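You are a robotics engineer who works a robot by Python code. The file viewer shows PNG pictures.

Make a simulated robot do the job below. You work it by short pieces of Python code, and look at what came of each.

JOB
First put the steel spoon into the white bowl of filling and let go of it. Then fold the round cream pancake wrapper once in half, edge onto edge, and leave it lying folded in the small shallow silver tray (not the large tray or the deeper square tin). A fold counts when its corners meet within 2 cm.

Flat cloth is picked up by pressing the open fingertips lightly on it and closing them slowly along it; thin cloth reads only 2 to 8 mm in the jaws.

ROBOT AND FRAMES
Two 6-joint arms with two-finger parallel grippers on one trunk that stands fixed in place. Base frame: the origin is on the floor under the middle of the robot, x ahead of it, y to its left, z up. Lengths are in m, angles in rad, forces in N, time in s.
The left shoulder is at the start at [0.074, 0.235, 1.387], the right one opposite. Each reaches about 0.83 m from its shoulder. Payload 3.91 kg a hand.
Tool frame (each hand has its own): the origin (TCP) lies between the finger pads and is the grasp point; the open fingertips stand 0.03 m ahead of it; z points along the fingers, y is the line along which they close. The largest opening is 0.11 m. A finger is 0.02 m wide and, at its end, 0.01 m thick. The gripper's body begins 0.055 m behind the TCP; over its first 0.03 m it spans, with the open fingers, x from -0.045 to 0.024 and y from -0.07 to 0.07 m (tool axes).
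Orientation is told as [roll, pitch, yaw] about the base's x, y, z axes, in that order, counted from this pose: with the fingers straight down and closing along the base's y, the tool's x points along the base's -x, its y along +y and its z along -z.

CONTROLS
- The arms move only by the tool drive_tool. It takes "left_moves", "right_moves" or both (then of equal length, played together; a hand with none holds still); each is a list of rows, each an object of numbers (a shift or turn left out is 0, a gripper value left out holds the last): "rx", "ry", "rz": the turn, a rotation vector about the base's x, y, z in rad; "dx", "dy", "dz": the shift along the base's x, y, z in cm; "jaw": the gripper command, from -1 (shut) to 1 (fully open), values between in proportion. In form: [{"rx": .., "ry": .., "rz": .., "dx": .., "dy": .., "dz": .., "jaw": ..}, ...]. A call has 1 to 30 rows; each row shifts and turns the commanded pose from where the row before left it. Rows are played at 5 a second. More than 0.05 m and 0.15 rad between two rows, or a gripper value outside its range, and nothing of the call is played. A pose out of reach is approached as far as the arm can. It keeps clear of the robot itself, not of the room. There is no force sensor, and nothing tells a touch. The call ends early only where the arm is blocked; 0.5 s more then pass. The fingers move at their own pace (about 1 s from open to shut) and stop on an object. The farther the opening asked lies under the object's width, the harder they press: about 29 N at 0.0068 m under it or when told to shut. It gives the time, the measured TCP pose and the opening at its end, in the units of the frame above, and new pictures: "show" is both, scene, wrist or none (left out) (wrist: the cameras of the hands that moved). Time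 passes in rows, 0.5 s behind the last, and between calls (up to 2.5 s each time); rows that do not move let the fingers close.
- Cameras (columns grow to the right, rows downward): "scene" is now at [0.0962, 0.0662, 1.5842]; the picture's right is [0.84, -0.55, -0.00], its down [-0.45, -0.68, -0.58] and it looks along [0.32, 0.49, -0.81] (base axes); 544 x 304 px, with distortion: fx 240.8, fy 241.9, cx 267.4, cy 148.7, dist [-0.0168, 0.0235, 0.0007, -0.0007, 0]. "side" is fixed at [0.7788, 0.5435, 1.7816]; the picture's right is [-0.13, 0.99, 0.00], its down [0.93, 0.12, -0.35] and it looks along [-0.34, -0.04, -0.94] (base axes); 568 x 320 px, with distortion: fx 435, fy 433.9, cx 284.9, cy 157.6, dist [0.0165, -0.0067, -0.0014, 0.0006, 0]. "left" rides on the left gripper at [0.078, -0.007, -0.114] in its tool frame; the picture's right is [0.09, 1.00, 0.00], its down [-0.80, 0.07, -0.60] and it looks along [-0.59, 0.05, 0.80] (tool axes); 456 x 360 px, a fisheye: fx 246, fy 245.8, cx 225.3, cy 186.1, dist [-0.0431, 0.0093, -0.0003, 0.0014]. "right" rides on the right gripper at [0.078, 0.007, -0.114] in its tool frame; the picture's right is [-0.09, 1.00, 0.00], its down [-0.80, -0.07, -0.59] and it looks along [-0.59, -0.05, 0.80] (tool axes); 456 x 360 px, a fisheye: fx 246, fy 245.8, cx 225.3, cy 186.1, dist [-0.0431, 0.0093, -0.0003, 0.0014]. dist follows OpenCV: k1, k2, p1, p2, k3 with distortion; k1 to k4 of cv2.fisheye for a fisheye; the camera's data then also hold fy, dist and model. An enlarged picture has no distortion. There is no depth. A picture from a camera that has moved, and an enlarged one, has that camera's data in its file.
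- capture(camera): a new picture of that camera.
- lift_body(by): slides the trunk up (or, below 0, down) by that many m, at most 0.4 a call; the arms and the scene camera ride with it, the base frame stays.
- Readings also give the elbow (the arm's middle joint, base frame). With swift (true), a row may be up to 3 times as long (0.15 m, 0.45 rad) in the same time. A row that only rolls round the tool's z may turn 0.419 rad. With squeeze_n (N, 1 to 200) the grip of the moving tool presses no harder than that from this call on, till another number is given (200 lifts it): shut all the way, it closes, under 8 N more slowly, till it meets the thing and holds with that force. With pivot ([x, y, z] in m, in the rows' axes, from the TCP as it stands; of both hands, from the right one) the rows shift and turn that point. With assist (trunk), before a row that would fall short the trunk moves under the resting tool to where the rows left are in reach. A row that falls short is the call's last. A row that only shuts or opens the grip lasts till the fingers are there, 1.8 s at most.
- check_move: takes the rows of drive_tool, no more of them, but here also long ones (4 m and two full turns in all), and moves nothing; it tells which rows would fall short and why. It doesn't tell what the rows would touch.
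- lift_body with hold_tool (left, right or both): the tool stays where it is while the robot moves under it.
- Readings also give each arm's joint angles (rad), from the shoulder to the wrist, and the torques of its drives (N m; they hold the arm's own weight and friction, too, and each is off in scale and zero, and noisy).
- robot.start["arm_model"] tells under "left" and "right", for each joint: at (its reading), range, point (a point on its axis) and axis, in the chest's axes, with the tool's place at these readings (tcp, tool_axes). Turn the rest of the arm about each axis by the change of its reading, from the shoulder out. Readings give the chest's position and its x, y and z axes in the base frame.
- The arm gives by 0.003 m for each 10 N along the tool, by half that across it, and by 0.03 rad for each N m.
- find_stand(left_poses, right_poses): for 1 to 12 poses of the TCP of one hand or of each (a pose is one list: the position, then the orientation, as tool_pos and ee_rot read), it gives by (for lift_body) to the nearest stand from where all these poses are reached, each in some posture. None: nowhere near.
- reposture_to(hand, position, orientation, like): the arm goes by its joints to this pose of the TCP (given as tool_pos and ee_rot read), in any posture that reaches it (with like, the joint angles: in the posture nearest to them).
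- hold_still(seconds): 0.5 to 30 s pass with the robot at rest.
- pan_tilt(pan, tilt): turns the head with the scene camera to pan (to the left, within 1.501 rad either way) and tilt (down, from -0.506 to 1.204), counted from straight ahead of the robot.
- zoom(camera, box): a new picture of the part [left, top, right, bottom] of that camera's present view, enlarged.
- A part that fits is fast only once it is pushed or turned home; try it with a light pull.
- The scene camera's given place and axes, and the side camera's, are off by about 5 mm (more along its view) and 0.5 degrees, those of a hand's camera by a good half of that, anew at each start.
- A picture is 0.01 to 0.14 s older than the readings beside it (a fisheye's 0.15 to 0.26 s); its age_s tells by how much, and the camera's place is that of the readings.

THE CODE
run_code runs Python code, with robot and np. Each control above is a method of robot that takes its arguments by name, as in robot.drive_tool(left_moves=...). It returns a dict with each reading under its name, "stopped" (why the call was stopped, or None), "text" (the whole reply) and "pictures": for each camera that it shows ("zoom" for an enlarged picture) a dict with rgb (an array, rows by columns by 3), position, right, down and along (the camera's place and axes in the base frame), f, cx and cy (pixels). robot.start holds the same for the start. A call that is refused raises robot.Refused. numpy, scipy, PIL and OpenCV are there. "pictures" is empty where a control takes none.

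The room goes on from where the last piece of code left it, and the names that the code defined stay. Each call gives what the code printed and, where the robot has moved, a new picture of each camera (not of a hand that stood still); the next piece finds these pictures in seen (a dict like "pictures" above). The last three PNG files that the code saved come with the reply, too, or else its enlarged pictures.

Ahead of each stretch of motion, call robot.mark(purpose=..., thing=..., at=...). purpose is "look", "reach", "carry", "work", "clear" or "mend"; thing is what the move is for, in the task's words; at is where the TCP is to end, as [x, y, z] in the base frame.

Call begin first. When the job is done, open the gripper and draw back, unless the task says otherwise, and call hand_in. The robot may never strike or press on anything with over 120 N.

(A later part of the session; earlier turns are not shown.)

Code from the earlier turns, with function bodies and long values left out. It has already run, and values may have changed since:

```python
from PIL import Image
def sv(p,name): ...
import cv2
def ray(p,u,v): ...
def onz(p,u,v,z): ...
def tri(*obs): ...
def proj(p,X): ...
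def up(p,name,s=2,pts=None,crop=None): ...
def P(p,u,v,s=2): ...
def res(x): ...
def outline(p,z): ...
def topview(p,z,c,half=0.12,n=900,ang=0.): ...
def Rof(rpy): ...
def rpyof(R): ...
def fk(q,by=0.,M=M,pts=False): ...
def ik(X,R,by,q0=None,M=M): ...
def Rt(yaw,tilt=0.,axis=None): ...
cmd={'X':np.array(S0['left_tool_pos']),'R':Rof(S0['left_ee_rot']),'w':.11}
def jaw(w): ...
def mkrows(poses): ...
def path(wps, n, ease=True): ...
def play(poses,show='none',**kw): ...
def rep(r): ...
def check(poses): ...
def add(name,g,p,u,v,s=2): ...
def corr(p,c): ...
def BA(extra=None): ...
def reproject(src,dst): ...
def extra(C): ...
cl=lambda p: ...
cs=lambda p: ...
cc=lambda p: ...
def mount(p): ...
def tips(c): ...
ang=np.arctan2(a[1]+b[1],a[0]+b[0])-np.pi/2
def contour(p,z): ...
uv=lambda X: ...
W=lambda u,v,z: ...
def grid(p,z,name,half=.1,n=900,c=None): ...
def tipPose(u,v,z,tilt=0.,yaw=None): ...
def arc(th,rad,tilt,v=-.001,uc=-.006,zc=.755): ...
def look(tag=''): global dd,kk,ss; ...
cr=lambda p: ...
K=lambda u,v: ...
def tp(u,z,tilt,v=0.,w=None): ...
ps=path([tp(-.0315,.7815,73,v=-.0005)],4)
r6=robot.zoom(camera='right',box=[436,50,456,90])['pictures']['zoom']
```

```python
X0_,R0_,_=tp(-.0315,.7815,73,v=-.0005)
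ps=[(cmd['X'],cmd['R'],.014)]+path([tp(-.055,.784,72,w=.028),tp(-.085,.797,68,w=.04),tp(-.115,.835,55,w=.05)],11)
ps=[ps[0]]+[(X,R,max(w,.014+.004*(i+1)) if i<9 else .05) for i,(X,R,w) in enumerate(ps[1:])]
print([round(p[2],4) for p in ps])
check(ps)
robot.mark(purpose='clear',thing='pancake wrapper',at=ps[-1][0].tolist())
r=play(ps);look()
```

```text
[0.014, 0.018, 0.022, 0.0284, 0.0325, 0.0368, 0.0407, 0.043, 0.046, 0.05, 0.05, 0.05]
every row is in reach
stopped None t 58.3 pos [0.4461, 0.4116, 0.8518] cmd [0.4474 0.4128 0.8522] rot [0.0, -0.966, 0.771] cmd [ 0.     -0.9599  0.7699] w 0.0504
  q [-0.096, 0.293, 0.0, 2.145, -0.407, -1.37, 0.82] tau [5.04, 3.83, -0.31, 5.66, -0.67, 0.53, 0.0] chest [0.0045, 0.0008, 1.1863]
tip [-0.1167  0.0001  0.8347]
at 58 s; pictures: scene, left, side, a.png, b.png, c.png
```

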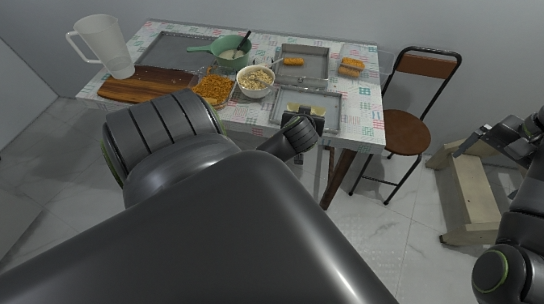

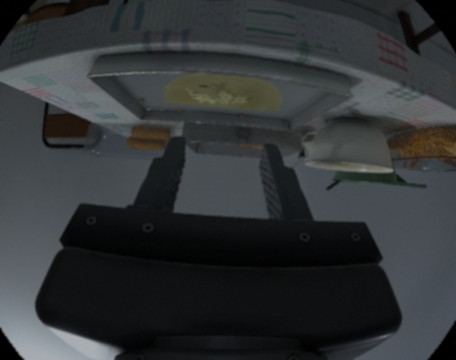

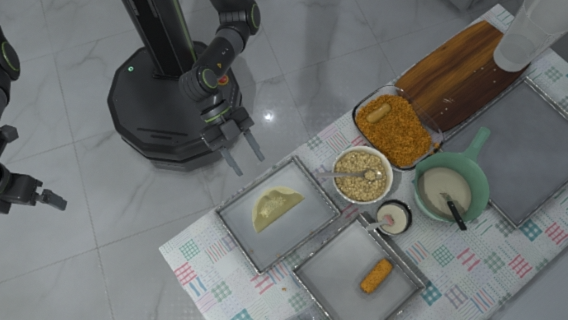

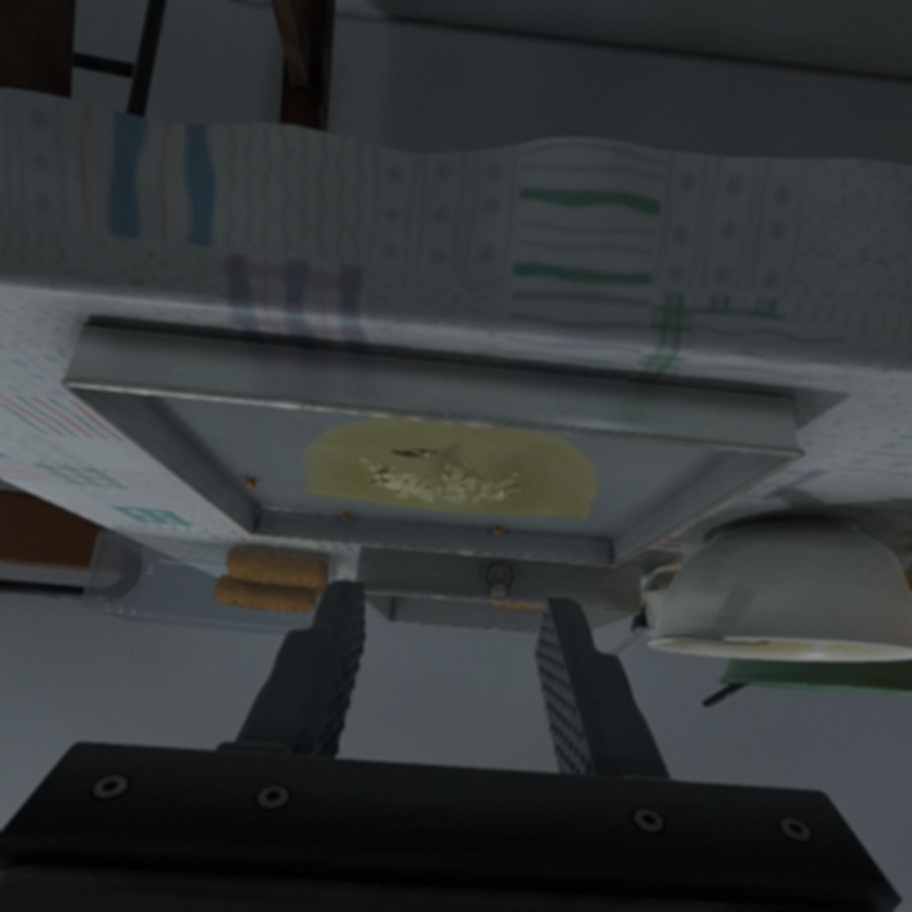

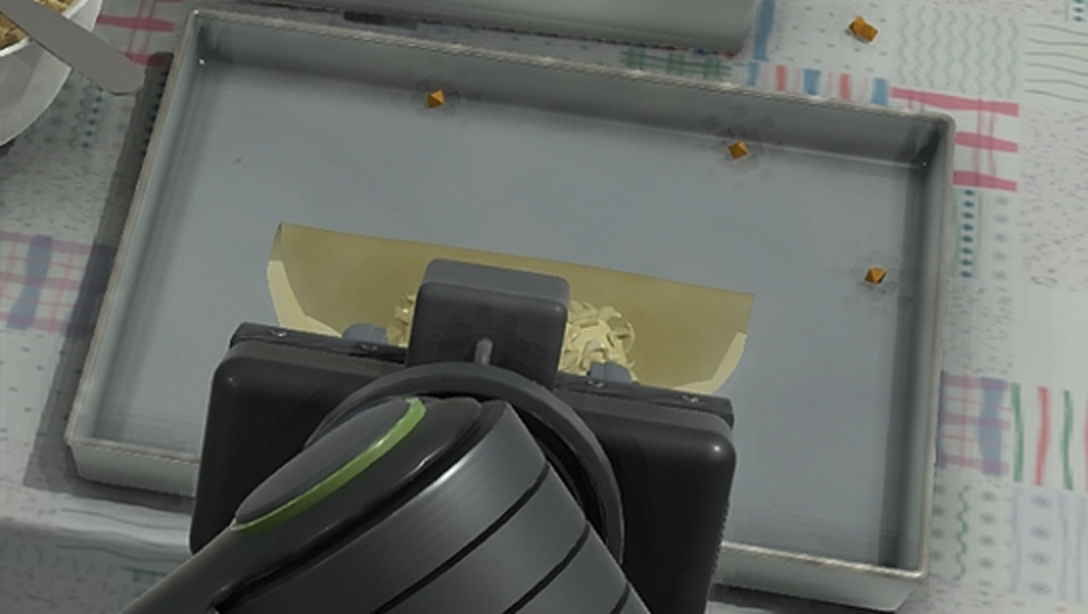

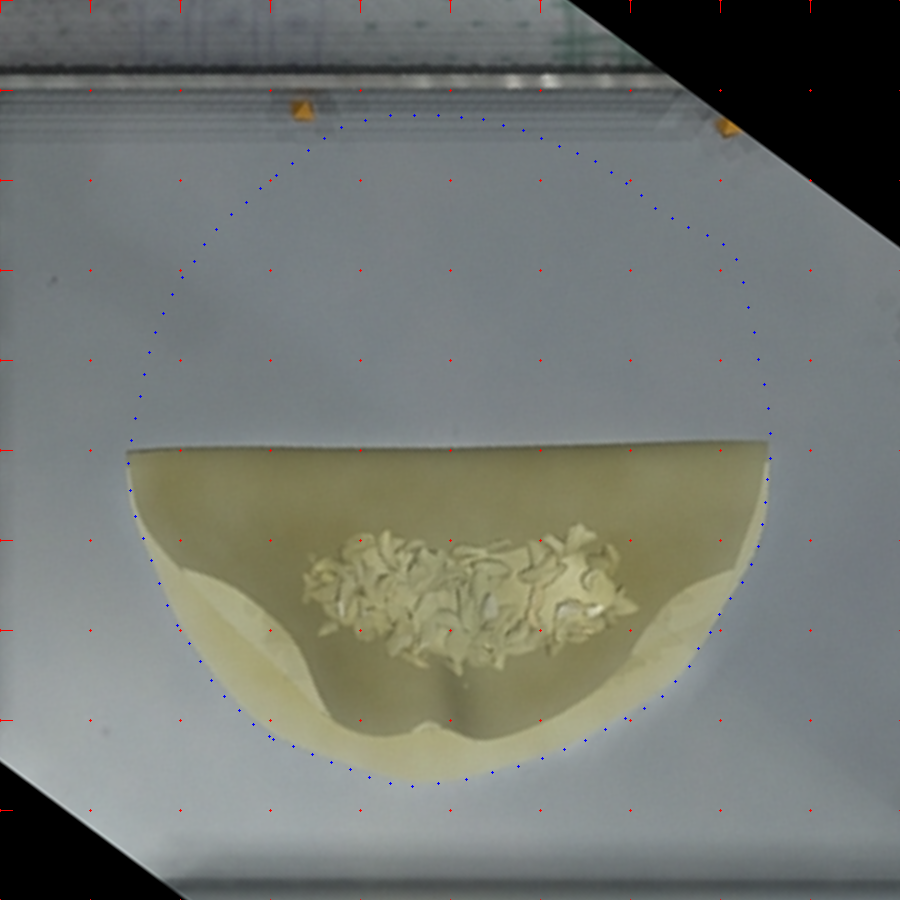

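```python
e1=robot.zoom(camera='side',box=[240,176,310,236])['pictures']['zoom']
robot.hold_still(seconds=5)
e2=robot.zoom(camera='side',box=[240,176,310,236])['pictures']['zoom']
k7=robot.zoom(camera='left',box=[155,60,295,125])['pictures']['zoom']
def enh(im):
    g=im.astype(float);lo,hi=np.percentile(g,1),np.percentile(g,99.7);return np.clip((g-lo)/(hi-lo)*255,0,255).astype(np.uint8)
cW=W(-.035,0,0)
t1=topview(cs(e1),.7545,cW,half=.08,n=1000,ang=ang);t2=topview(cs(e2),.7545,cW,half=.08,n=1000,ang=ang)
Image.fromarray(np.vstack([enh(t1[240:800]),enh(t2[240:800])])).save('a.png')
Image.fromarray(enh(cv2.resize(k7['rgb'][110:340][::-1,::-1],None,fx=3,fy=3,interpolation=cv2.INTER_CUBIC))).save('b.png')
r6=robot.zoom(camera='right',box=[436,50,456,90])['pictures']['zoom'];up(r6,'c.png',s=4,crop=(256,256,456,456))
```

```text
at 63 s; pictures: scene, side, a.png, b.png, c.png
```

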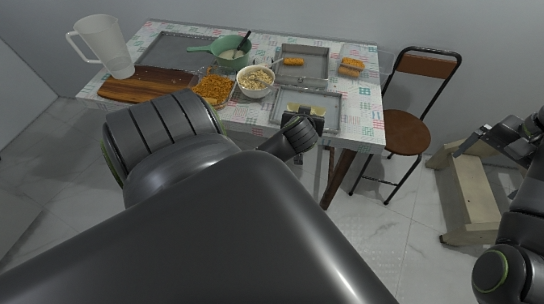

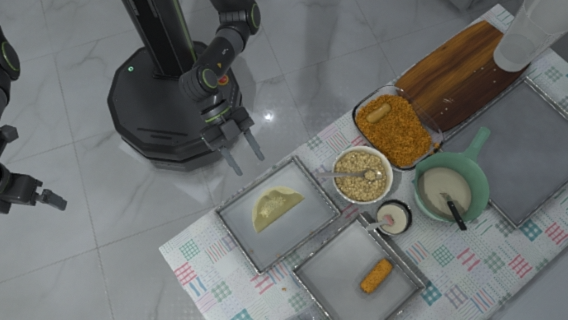

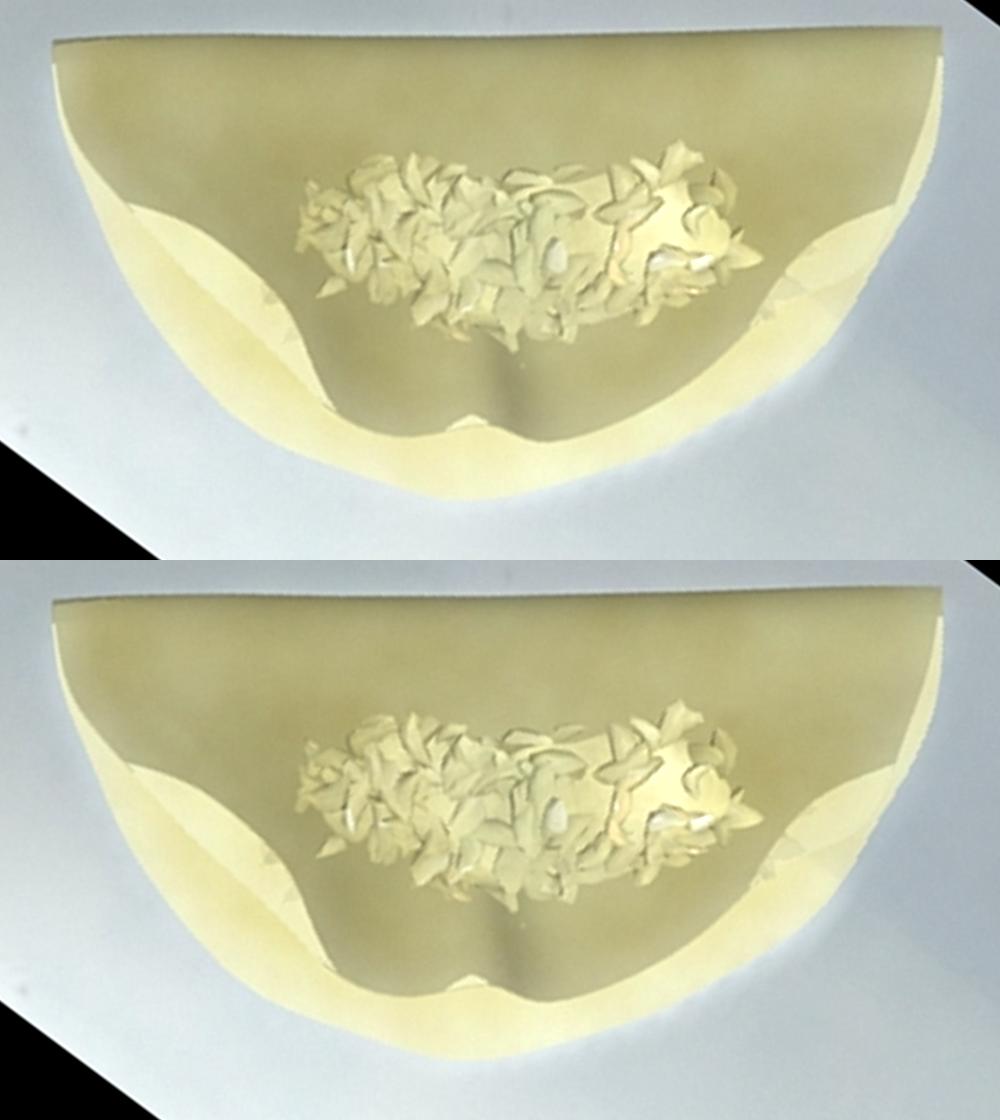

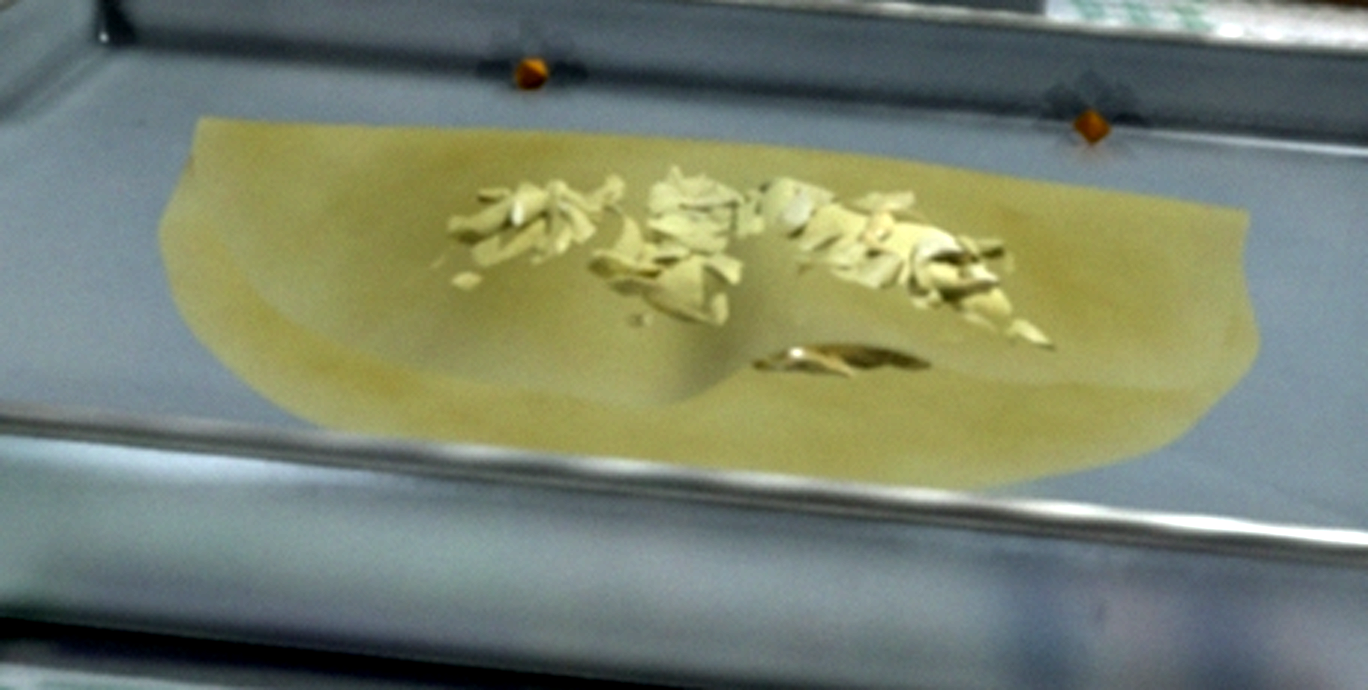

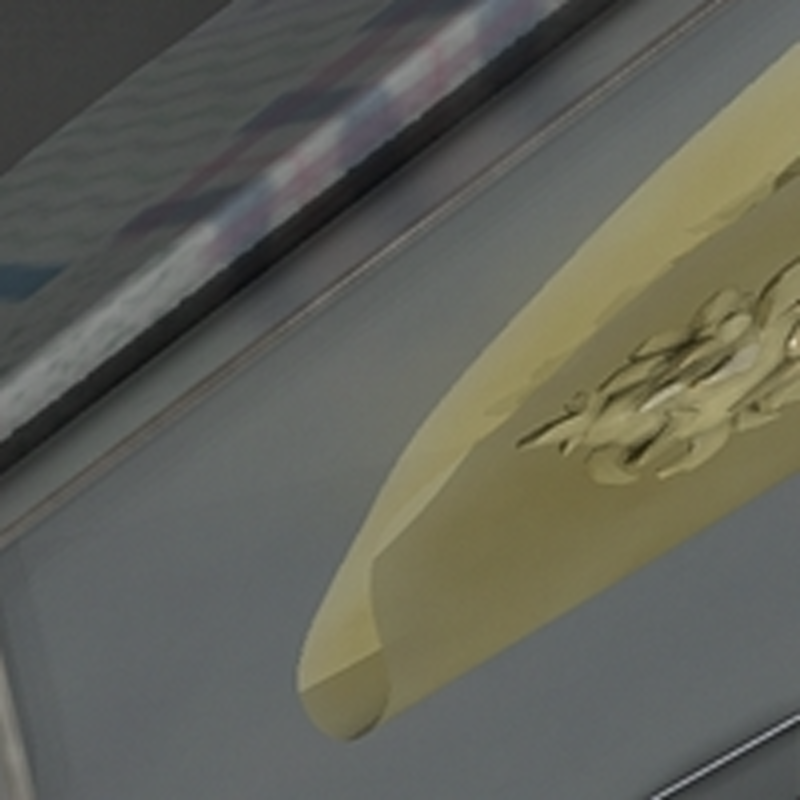

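```python
ps=path([tp(-.14,.885,45,w=.11)],6)
check(ps)
robot.mark(purpose='clear',thing='pancake wrapper',at=ps[-1][0].tolist())
r=play(ps)
fz=robot.zoom(camera='side',box=[205,130,425,290])['pictures']['zoom']
fs=robot.zoom(camera='scene',box=[225,50,350,135])['pictures']['zoom']
fw=robot.zoom(camera='side',box=[226,170,336,256])['pictures']['zoom']
up(fz,'a.png');up(fs,'b.png');grid(cs(fw),.7535,'c.png')
```

```text
every row is in reach
stopped None t 64.9 pos [0.4299, 0.3972, 0.9065] cmd [0.4319 0.3977 0.9062] rot [0.003, -0.79, 0.767] cmd [-0.     -0.7854  0.7699] w 0.11
  q [0.026, 0.424, 0.0, 2.327, -0.166, -1.799, 0.801] tau [7.05, 5.94, -0.27, 4.22, -0.5, 0.44, -0.03] chest [0.0045, 0.001, 1.1863]
at 65 s; pictures: scene, left, side, a.png, b.png, c.png
```

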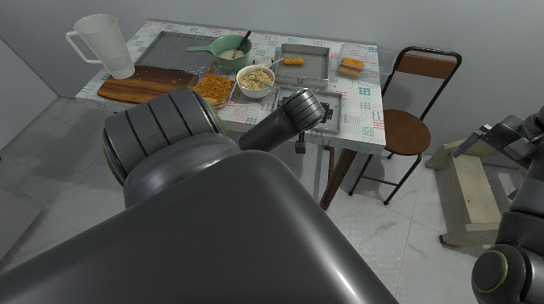

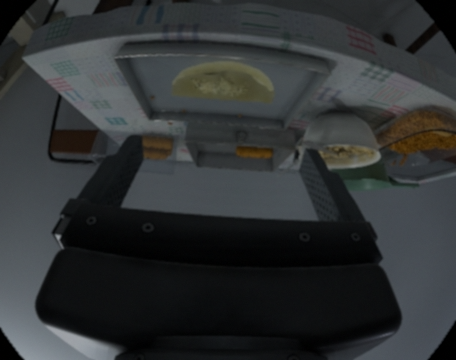

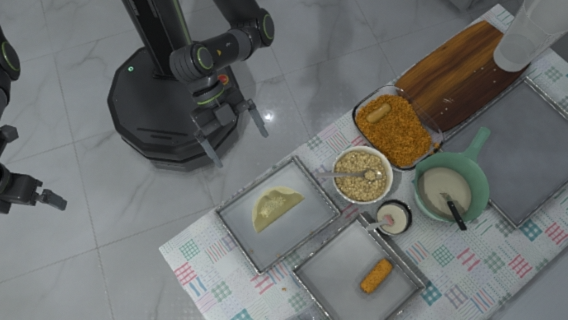

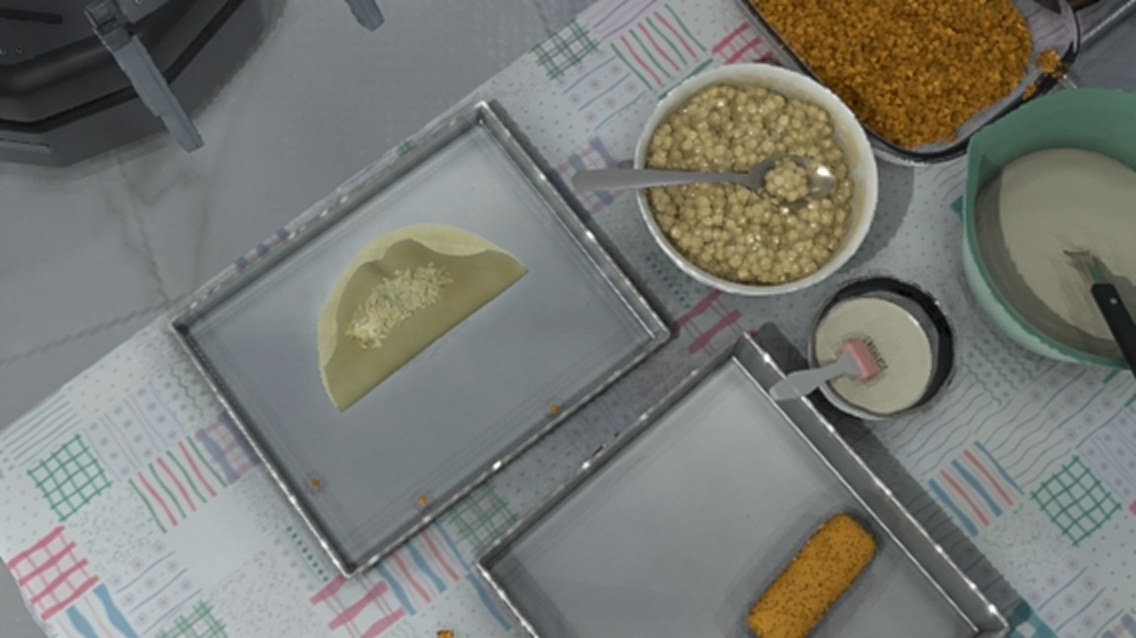

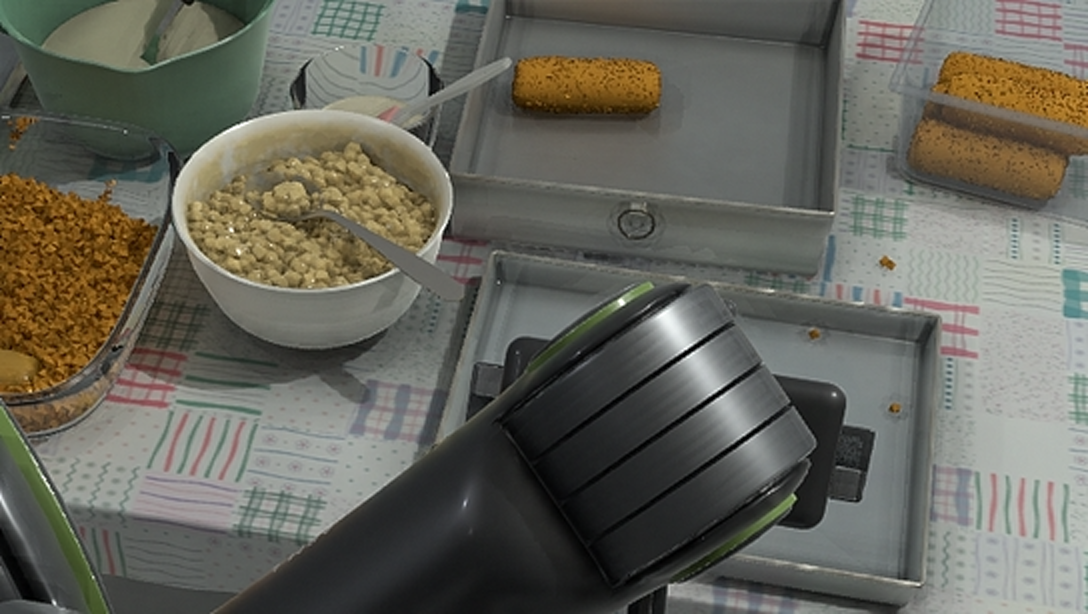

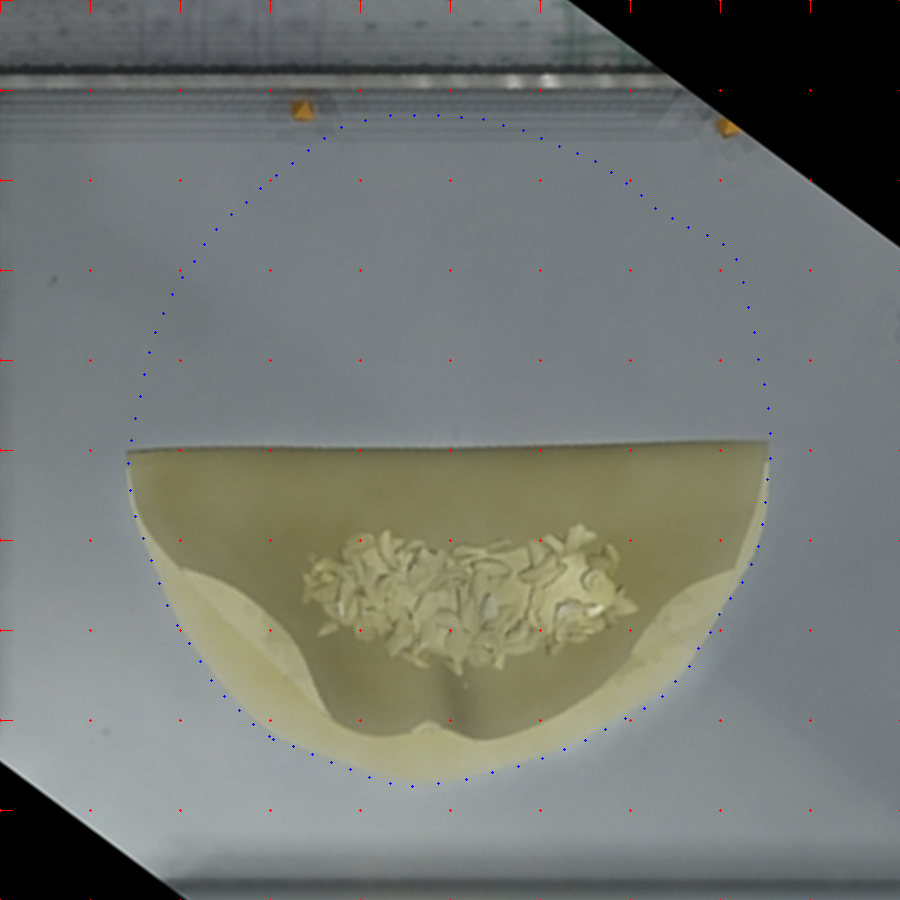

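Request:
hand_in()

```text
Handed in.
```

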